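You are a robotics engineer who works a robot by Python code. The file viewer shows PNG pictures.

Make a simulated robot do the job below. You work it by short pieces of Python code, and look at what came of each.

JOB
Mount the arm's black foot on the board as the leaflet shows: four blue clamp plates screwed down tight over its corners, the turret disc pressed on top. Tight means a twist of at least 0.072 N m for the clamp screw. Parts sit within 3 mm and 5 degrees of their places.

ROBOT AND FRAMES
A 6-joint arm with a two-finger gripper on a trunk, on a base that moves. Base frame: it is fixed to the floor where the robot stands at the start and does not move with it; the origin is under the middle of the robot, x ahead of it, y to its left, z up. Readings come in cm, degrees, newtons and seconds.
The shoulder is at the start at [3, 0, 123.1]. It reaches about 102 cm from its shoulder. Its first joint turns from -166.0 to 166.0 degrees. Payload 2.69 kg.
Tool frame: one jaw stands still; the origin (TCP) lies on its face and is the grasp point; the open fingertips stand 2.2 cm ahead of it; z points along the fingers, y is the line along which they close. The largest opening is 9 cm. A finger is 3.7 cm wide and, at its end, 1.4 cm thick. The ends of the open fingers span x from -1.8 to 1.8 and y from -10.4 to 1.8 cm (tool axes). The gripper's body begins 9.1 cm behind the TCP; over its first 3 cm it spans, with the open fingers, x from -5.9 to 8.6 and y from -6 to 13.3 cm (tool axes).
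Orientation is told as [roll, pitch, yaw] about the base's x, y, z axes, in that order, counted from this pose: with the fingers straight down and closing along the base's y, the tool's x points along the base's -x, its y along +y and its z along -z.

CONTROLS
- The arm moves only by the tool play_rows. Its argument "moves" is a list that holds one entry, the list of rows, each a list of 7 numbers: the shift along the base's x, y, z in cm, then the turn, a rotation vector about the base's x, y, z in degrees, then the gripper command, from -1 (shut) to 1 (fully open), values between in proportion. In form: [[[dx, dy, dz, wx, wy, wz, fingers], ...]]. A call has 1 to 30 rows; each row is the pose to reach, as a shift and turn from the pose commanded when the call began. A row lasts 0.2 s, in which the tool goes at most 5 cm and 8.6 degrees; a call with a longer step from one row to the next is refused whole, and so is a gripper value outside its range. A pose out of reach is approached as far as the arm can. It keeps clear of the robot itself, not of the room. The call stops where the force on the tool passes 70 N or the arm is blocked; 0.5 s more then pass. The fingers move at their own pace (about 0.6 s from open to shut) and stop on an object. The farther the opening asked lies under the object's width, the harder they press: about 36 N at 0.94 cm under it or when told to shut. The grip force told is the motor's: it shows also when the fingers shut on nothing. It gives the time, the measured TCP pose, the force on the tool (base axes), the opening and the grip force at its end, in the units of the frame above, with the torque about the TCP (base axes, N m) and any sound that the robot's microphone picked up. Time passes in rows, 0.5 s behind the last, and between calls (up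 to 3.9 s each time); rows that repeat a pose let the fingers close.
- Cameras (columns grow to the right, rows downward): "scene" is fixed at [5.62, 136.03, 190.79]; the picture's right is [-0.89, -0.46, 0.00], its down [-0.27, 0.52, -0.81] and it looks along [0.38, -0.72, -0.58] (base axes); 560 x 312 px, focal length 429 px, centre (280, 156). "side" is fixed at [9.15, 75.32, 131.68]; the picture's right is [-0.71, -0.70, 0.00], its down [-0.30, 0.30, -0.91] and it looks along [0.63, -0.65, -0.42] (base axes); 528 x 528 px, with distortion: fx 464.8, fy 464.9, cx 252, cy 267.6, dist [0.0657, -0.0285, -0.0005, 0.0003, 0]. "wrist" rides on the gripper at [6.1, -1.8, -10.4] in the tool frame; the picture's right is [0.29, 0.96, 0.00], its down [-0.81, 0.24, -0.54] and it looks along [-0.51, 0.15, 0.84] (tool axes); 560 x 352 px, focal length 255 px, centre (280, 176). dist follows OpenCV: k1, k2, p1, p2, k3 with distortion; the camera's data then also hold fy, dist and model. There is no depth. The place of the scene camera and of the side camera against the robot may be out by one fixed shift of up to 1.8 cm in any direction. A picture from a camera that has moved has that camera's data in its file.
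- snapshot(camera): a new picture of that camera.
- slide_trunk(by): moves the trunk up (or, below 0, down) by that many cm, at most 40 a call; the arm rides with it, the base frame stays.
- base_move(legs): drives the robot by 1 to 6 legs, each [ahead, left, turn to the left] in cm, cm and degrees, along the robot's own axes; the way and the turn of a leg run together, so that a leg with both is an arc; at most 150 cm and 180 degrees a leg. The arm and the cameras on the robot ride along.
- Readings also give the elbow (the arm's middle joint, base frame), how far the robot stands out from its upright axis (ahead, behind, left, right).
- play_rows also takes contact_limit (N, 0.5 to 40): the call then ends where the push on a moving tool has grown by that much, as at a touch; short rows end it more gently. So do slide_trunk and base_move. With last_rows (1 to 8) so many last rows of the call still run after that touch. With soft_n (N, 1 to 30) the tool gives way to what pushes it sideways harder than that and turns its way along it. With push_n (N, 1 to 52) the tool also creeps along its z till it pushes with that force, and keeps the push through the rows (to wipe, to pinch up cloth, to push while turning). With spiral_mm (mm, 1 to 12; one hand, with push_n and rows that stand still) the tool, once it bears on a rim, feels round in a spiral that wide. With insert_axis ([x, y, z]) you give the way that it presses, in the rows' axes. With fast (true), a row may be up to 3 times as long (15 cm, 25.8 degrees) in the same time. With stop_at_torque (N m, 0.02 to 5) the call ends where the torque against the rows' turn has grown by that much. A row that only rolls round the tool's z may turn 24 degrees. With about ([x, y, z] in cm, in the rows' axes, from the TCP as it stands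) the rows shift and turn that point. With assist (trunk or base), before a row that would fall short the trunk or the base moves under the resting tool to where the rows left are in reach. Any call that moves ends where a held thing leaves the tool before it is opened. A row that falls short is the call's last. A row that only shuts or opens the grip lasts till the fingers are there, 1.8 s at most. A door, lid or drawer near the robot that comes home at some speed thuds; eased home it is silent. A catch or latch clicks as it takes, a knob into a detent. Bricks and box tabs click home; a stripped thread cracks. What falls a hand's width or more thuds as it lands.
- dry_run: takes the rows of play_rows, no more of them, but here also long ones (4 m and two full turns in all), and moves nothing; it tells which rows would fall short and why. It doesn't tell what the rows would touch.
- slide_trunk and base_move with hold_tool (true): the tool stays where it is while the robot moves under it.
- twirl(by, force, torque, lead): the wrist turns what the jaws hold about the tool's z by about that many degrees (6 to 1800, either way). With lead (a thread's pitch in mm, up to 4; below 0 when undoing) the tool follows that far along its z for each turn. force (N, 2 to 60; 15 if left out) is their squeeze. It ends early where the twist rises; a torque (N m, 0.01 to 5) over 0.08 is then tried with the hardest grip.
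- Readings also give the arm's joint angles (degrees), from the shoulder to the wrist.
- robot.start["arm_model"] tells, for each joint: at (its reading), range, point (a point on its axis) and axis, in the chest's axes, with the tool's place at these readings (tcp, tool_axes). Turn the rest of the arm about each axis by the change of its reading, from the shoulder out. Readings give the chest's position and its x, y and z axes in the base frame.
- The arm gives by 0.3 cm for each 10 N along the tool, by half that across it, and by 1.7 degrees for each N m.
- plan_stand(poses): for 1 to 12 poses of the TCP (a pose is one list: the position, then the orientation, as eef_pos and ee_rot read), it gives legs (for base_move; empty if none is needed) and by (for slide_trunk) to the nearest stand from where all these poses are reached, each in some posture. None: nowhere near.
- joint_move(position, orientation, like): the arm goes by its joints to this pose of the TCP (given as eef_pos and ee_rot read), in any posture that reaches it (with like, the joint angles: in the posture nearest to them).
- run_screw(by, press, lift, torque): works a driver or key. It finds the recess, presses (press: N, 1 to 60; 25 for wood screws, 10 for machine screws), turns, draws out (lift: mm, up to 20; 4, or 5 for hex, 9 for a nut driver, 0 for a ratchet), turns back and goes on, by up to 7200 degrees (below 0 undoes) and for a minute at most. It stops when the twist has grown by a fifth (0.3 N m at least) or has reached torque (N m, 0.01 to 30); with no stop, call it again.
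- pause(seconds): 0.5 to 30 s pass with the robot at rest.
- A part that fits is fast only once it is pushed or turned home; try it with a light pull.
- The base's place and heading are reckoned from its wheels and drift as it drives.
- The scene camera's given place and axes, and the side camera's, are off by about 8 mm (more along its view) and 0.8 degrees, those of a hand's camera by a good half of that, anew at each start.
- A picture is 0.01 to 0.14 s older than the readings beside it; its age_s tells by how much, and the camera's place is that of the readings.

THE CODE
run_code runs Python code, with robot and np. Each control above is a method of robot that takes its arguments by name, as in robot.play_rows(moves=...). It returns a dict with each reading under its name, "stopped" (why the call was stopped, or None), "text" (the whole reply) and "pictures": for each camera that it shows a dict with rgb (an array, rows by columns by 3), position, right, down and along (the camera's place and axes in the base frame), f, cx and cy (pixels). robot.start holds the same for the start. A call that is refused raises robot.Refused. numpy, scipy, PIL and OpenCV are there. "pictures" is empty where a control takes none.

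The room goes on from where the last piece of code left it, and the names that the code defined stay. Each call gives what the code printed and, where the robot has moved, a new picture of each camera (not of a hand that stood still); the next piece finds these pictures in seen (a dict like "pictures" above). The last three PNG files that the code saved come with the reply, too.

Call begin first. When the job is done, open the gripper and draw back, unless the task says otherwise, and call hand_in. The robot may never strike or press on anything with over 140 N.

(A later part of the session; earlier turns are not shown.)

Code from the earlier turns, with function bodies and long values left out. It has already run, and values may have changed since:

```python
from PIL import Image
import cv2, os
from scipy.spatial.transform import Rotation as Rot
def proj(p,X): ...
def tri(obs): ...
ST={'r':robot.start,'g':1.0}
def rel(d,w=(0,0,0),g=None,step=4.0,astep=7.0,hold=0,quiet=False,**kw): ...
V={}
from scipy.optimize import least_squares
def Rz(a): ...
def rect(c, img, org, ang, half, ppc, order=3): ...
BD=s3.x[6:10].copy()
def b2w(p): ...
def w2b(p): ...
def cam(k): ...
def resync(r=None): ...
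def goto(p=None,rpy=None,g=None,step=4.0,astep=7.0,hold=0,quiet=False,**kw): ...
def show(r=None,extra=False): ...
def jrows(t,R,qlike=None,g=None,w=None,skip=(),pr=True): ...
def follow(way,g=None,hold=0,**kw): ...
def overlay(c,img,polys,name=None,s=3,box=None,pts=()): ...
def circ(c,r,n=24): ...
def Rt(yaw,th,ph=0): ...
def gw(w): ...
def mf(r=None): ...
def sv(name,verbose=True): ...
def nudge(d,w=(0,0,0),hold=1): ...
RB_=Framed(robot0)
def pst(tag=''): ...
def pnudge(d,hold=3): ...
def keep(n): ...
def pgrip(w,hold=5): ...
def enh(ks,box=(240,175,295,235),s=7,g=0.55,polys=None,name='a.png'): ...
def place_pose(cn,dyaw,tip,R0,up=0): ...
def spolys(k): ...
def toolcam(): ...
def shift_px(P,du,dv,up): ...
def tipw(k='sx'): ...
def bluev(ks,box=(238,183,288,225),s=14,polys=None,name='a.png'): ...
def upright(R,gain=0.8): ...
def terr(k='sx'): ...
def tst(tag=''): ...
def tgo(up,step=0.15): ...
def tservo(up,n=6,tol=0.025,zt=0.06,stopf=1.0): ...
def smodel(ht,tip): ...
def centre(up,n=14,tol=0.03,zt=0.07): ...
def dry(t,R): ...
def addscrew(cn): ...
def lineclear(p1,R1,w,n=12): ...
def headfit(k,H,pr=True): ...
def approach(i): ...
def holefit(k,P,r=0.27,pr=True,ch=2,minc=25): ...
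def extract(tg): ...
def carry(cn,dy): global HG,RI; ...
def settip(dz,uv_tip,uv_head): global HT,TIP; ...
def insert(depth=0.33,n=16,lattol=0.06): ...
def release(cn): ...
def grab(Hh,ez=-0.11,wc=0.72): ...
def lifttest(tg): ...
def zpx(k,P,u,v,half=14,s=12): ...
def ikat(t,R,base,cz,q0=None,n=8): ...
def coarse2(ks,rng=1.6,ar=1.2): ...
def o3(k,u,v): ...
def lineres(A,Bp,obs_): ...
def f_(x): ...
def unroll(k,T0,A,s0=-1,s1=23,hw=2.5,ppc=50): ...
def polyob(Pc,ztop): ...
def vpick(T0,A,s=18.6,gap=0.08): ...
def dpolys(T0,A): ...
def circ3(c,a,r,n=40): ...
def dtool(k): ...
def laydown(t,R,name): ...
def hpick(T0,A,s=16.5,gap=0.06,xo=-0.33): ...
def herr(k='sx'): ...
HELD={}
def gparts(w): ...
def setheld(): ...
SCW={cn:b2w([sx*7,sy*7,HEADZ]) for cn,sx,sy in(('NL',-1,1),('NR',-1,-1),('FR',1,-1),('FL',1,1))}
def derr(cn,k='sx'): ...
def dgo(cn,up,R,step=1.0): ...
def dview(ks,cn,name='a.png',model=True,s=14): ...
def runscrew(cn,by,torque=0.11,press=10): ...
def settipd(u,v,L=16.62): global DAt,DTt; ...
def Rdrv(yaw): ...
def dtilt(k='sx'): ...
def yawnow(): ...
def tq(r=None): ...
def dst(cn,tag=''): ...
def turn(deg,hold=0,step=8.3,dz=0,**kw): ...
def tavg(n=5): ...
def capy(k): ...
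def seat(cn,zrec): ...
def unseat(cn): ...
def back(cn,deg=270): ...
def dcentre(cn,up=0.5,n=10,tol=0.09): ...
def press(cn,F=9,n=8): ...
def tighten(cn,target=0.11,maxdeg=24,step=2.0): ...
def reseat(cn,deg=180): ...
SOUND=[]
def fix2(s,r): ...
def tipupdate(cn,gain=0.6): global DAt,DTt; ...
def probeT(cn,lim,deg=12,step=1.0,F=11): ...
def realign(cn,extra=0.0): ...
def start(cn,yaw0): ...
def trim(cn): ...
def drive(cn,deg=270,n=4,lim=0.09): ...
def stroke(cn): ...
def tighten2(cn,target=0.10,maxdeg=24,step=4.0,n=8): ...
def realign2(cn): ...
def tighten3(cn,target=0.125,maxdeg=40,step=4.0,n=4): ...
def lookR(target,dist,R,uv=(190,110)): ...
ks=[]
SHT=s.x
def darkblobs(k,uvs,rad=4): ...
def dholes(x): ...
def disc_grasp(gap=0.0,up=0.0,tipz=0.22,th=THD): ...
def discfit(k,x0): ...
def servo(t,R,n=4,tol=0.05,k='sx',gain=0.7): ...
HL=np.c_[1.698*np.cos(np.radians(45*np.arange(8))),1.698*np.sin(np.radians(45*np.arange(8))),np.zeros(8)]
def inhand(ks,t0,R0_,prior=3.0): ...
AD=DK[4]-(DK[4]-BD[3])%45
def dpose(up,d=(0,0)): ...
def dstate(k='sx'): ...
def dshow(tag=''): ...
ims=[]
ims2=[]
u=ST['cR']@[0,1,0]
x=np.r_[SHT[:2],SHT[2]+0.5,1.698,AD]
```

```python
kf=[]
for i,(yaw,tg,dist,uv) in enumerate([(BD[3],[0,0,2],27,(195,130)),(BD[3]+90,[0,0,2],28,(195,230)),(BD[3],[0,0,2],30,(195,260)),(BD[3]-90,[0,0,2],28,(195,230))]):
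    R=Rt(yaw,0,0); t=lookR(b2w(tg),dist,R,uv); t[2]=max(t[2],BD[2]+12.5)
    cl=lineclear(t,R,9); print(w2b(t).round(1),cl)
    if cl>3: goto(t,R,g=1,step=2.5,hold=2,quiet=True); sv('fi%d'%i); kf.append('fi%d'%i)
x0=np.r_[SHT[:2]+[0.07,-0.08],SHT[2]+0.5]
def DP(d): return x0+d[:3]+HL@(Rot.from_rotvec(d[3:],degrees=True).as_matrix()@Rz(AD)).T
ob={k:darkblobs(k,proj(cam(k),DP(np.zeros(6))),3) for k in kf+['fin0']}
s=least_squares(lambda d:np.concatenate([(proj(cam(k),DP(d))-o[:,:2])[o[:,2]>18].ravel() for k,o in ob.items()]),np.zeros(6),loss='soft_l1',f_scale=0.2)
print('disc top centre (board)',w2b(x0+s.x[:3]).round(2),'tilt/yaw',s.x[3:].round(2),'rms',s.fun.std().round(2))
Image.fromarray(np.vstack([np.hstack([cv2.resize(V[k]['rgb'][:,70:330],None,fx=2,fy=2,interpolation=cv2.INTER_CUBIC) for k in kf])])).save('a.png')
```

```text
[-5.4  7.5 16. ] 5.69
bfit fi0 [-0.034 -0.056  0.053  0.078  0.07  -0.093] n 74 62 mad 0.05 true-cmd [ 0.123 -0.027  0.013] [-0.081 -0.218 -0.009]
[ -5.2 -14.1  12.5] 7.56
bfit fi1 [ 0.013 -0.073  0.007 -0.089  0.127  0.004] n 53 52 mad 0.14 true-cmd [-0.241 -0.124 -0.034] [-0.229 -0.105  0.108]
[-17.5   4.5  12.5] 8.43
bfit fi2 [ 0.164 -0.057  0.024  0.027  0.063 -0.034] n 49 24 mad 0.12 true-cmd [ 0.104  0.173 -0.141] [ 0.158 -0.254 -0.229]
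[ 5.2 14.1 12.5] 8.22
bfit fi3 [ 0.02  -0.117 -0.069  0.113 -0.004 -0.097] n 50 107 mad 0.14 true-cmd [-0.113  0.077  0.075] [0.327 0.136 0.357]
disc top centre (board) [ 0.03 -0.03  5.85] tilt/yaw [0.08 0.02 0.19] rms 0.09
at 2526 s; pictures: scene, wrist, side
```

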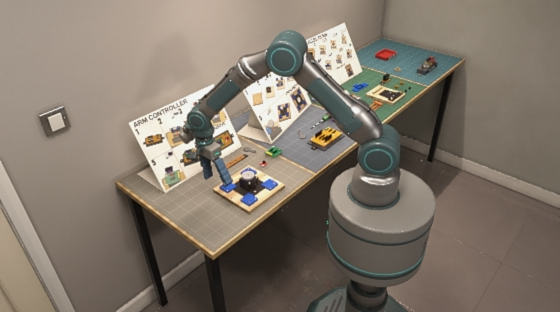

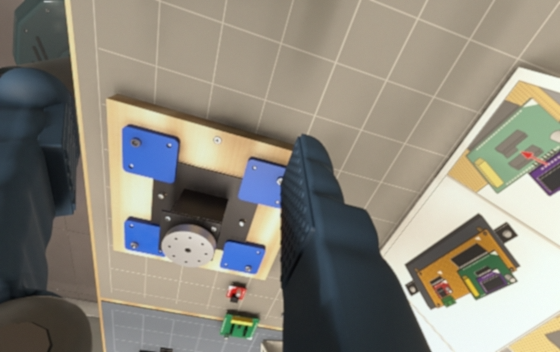

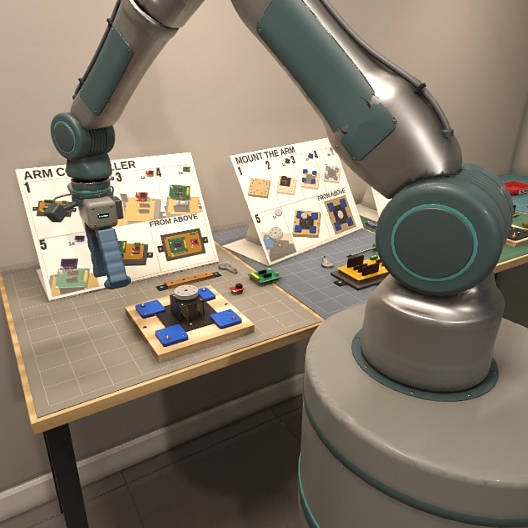

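```python
ims=[]
for k in ('fi0','fi2'):
    im=rect(cam(k),V[k]['rgb'],b2w([0,0,0.8]),BD[3],11,32); im=np.ascontiguousarray(im)
    for sx_ in (1,-1):
        for sy_ in (1,-1):
            p=lambda x,y:(int(round((11-y)*32)),int(round((11-x)*32)))
            cv2.rectangle(im,p(sx_*3.3,sy_*3.3),p(sx_*8.3,sy_*8.3),(255,0,0),1); cv2.circle(im,p(sx_*7,sy_*7),13,(255,0,0),1)
    ims.append(im)
Image.fromarray(np.hstack(ims)).save('top.png')
rows=[]
for k in kf[1:]:
    row=[]
    for cn in ('NL','NR','FL','FR'):
        P=SCW[cn].copy(); P[2]=BD[2]+1.0; u=proj(cam(k),P)[0]; box=(int(u[0])-12,int(u[1])-12,int(u[0])+12,int(u[1])+12)
        row.append(overlay(cam(k),V[k]['rgb'],[circ(P-[0,0,0.2],0.42)],None,10,box))
    rows.append(np.hstack(row))
Image.fromarray(np.vstack(rows)).save('heads.png')
```

```text
at 2526 s; pictures: top.png, heads.png
```

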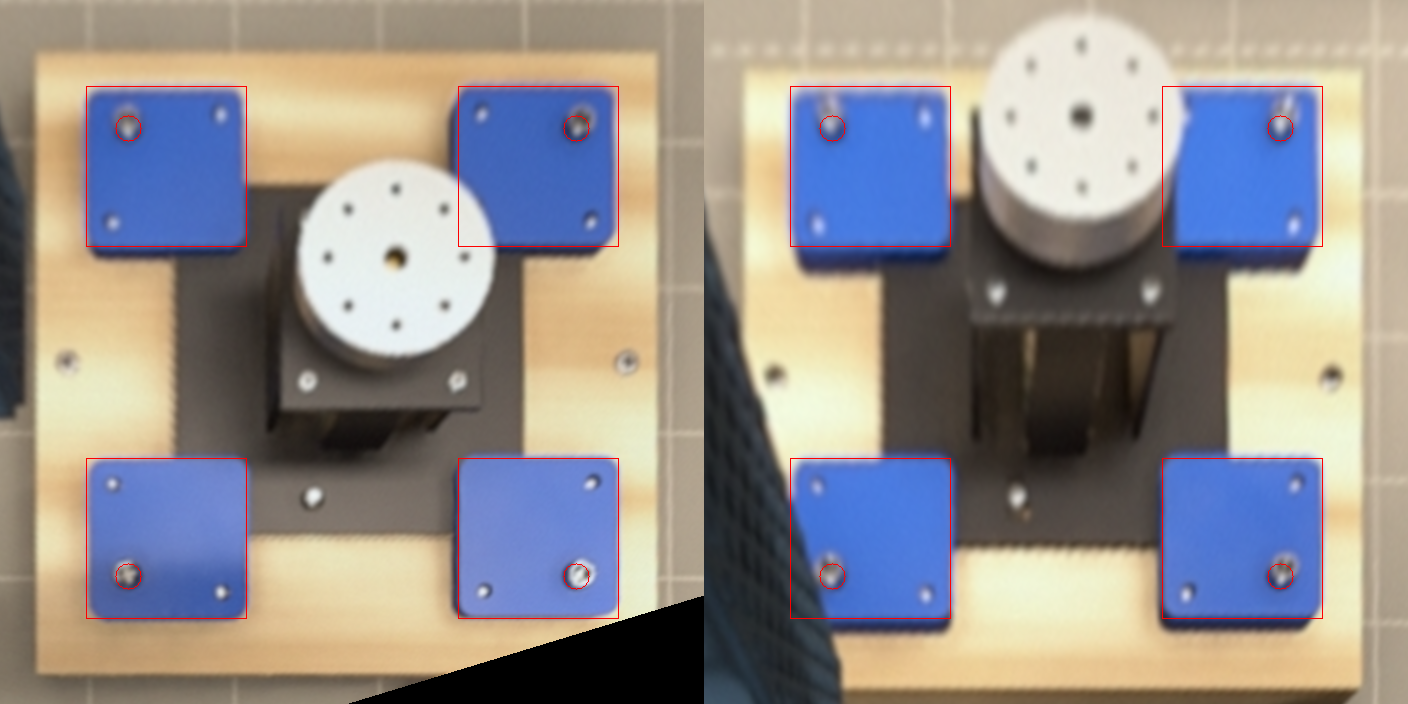

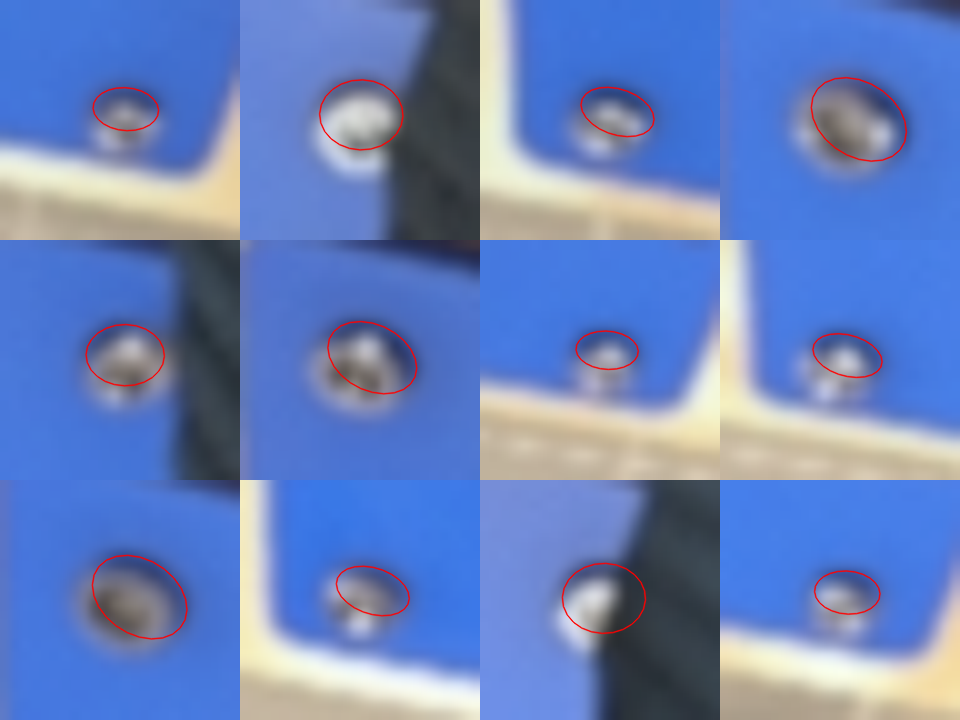

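```python
rel([0,0,12],g=1,step=3,quiet=True)
way,cl,q1,e=jrows(np.array([60,28,114.]),Rt(0,0,0),w=9); assert cl>5 and e<0.05
follow(way,g=1,hold=2); show()
r=RB_.base_move(legs=[[-20,0,0]]); resync(r); print(r['stopped'],r['eef_pos'],r['grip_width'])
a=robot.start['pictures']['side']['rgb']; b=robot.snapshot(camera='side')['pictures']['side']['rgb']
Image.fromarray(np.vstack([cv2.resize(x[170:420],None,fx=2.5,fy=2.5,interpolation=cv2.INTER_CUBIC) for x in (a,b)])).save('cmp.png')
a=robot.start['pictures']['scene']['rgb']; b=robot.snapshot(camera='scene')['pictures']['scene']['rgb']
Image.fromarray(np.vstack([cv2.resize(x[20:270,100:480],None,fx=2.5,fy=2.5,interpolation=cv2.INTER_CUBIC) for x in (a,b)])).save('cmp2.png')
print(SOUND)
```

```text
q [-11.3  30.    0.   90.7   0.3  59.2 117.7] -> [ -2.849  -8.126   0.    129.04   -0.079  58.915   4.705] err 0.0 n 17 clear 20.86
t 2531.8 pos [60.344, 27.81, 113.97] rot [0.1, -0.3, -0.217] F [-0.1, -0.1, -0.1] T [0.0, -0.04, -0.02] w 8.99 gf 0.1 stop None
   | mean force: [-0.29, 0.36, -0.28]
None [40.704, 27.296, 114.08] 8.99
[(2494.5, 'heard: snap')]
at 2534 s; pictures: scene, wrist, side, cmp.png, cmp2.png
```

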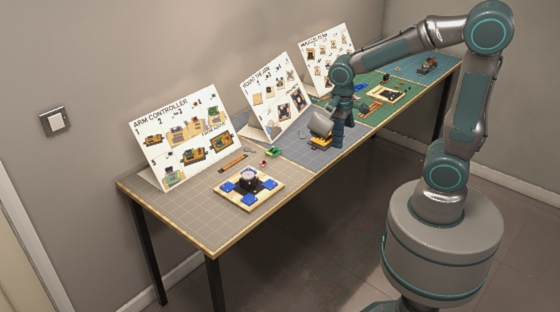

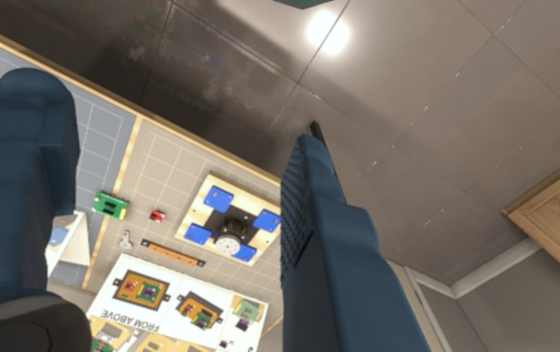

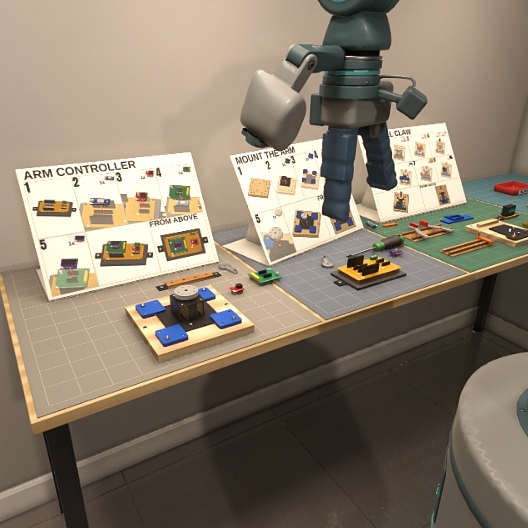

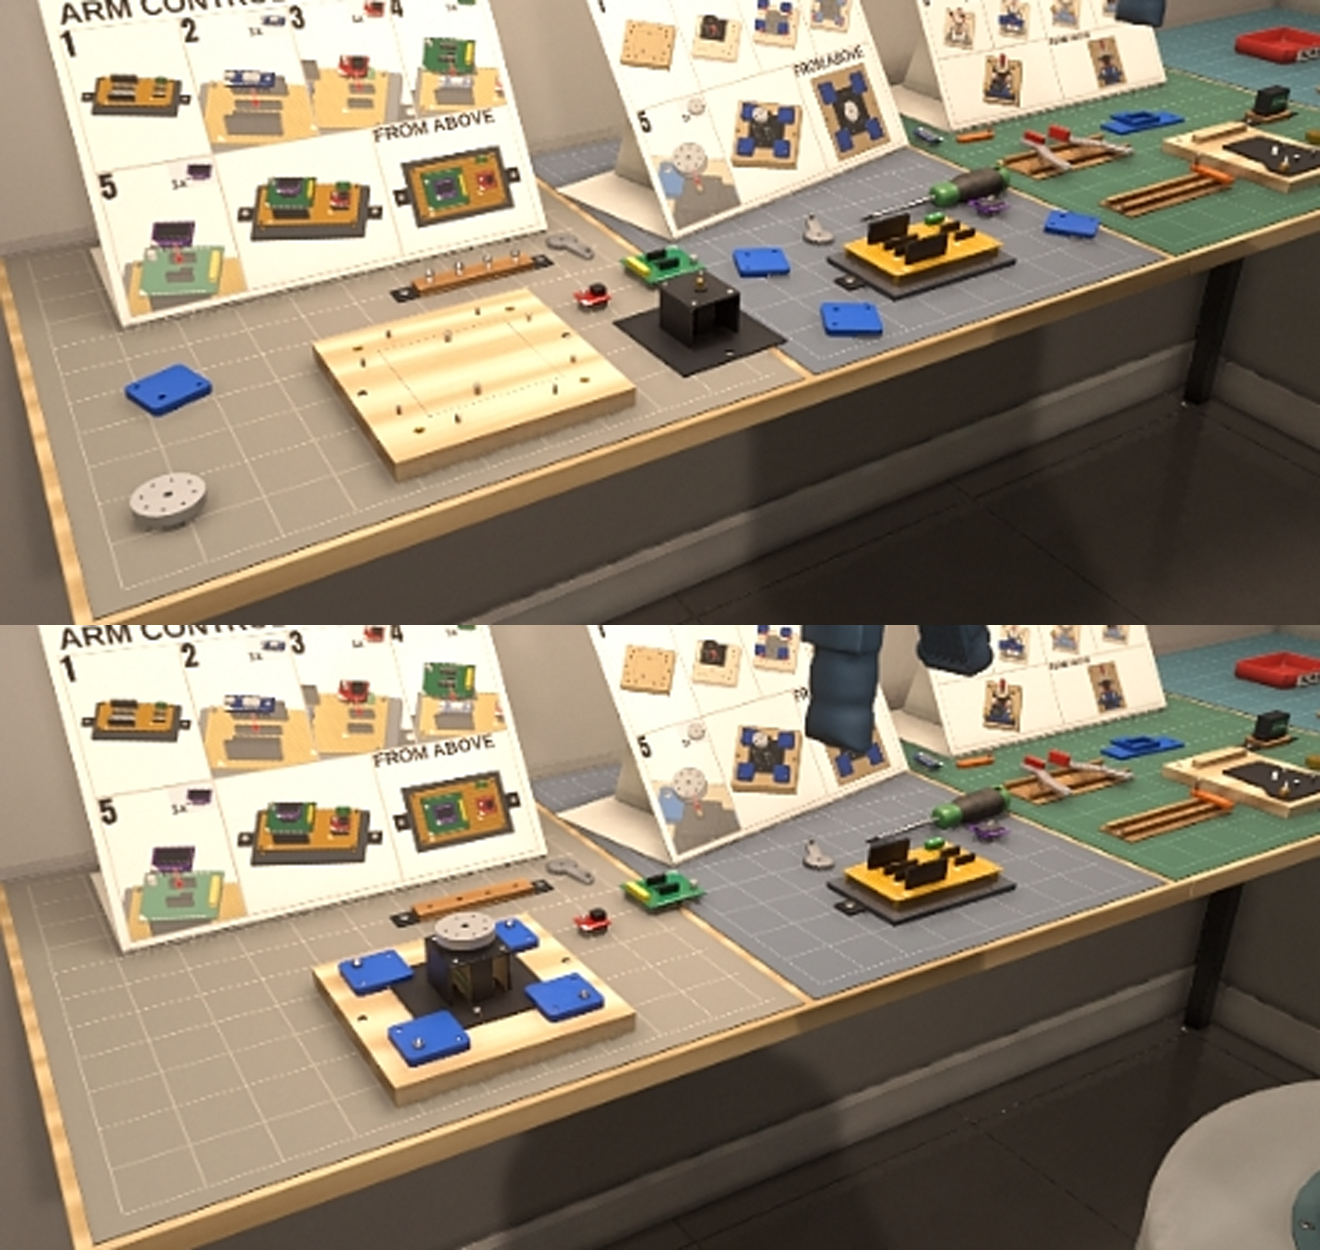

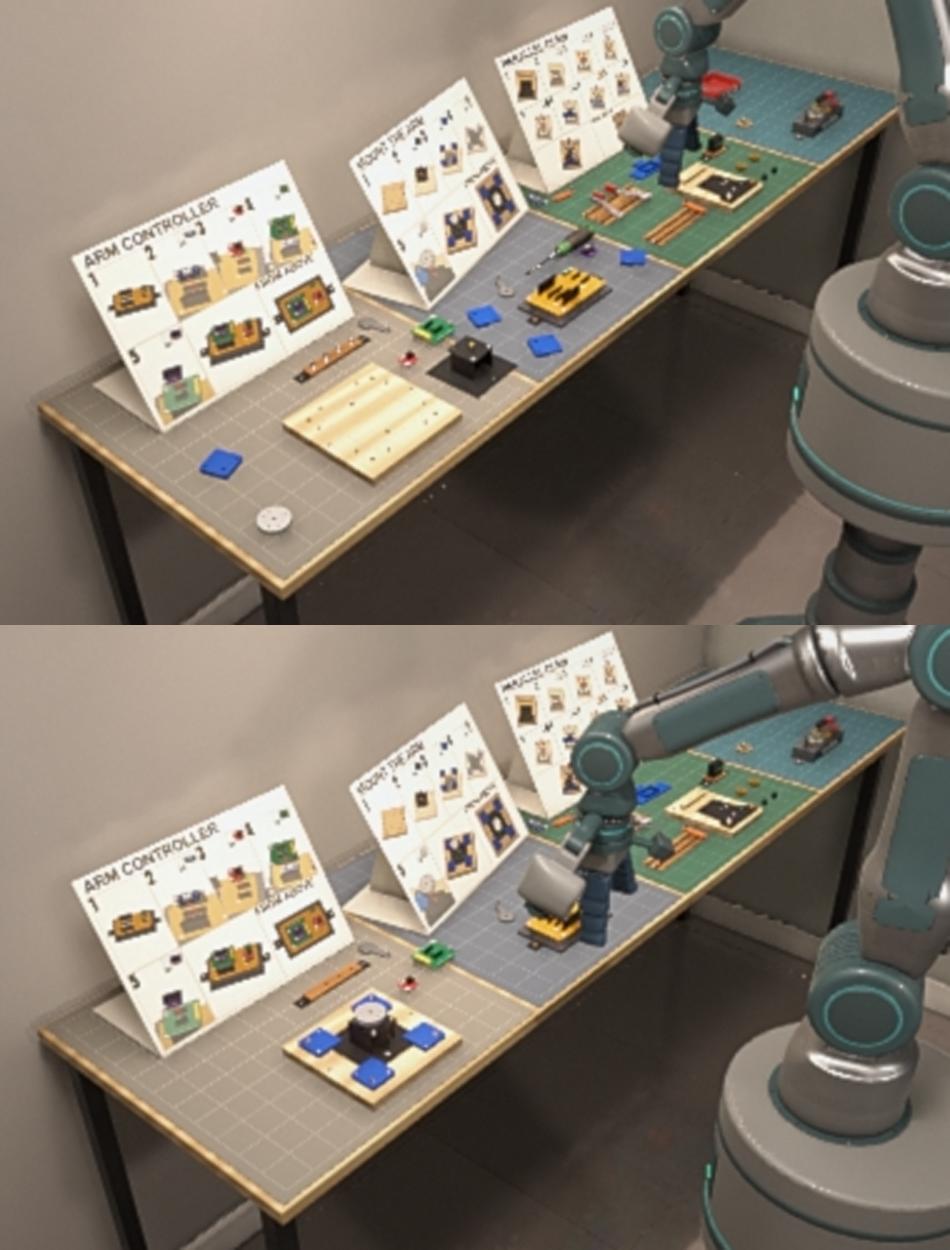

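Request:
hand_in()

```text
Handed in.
```

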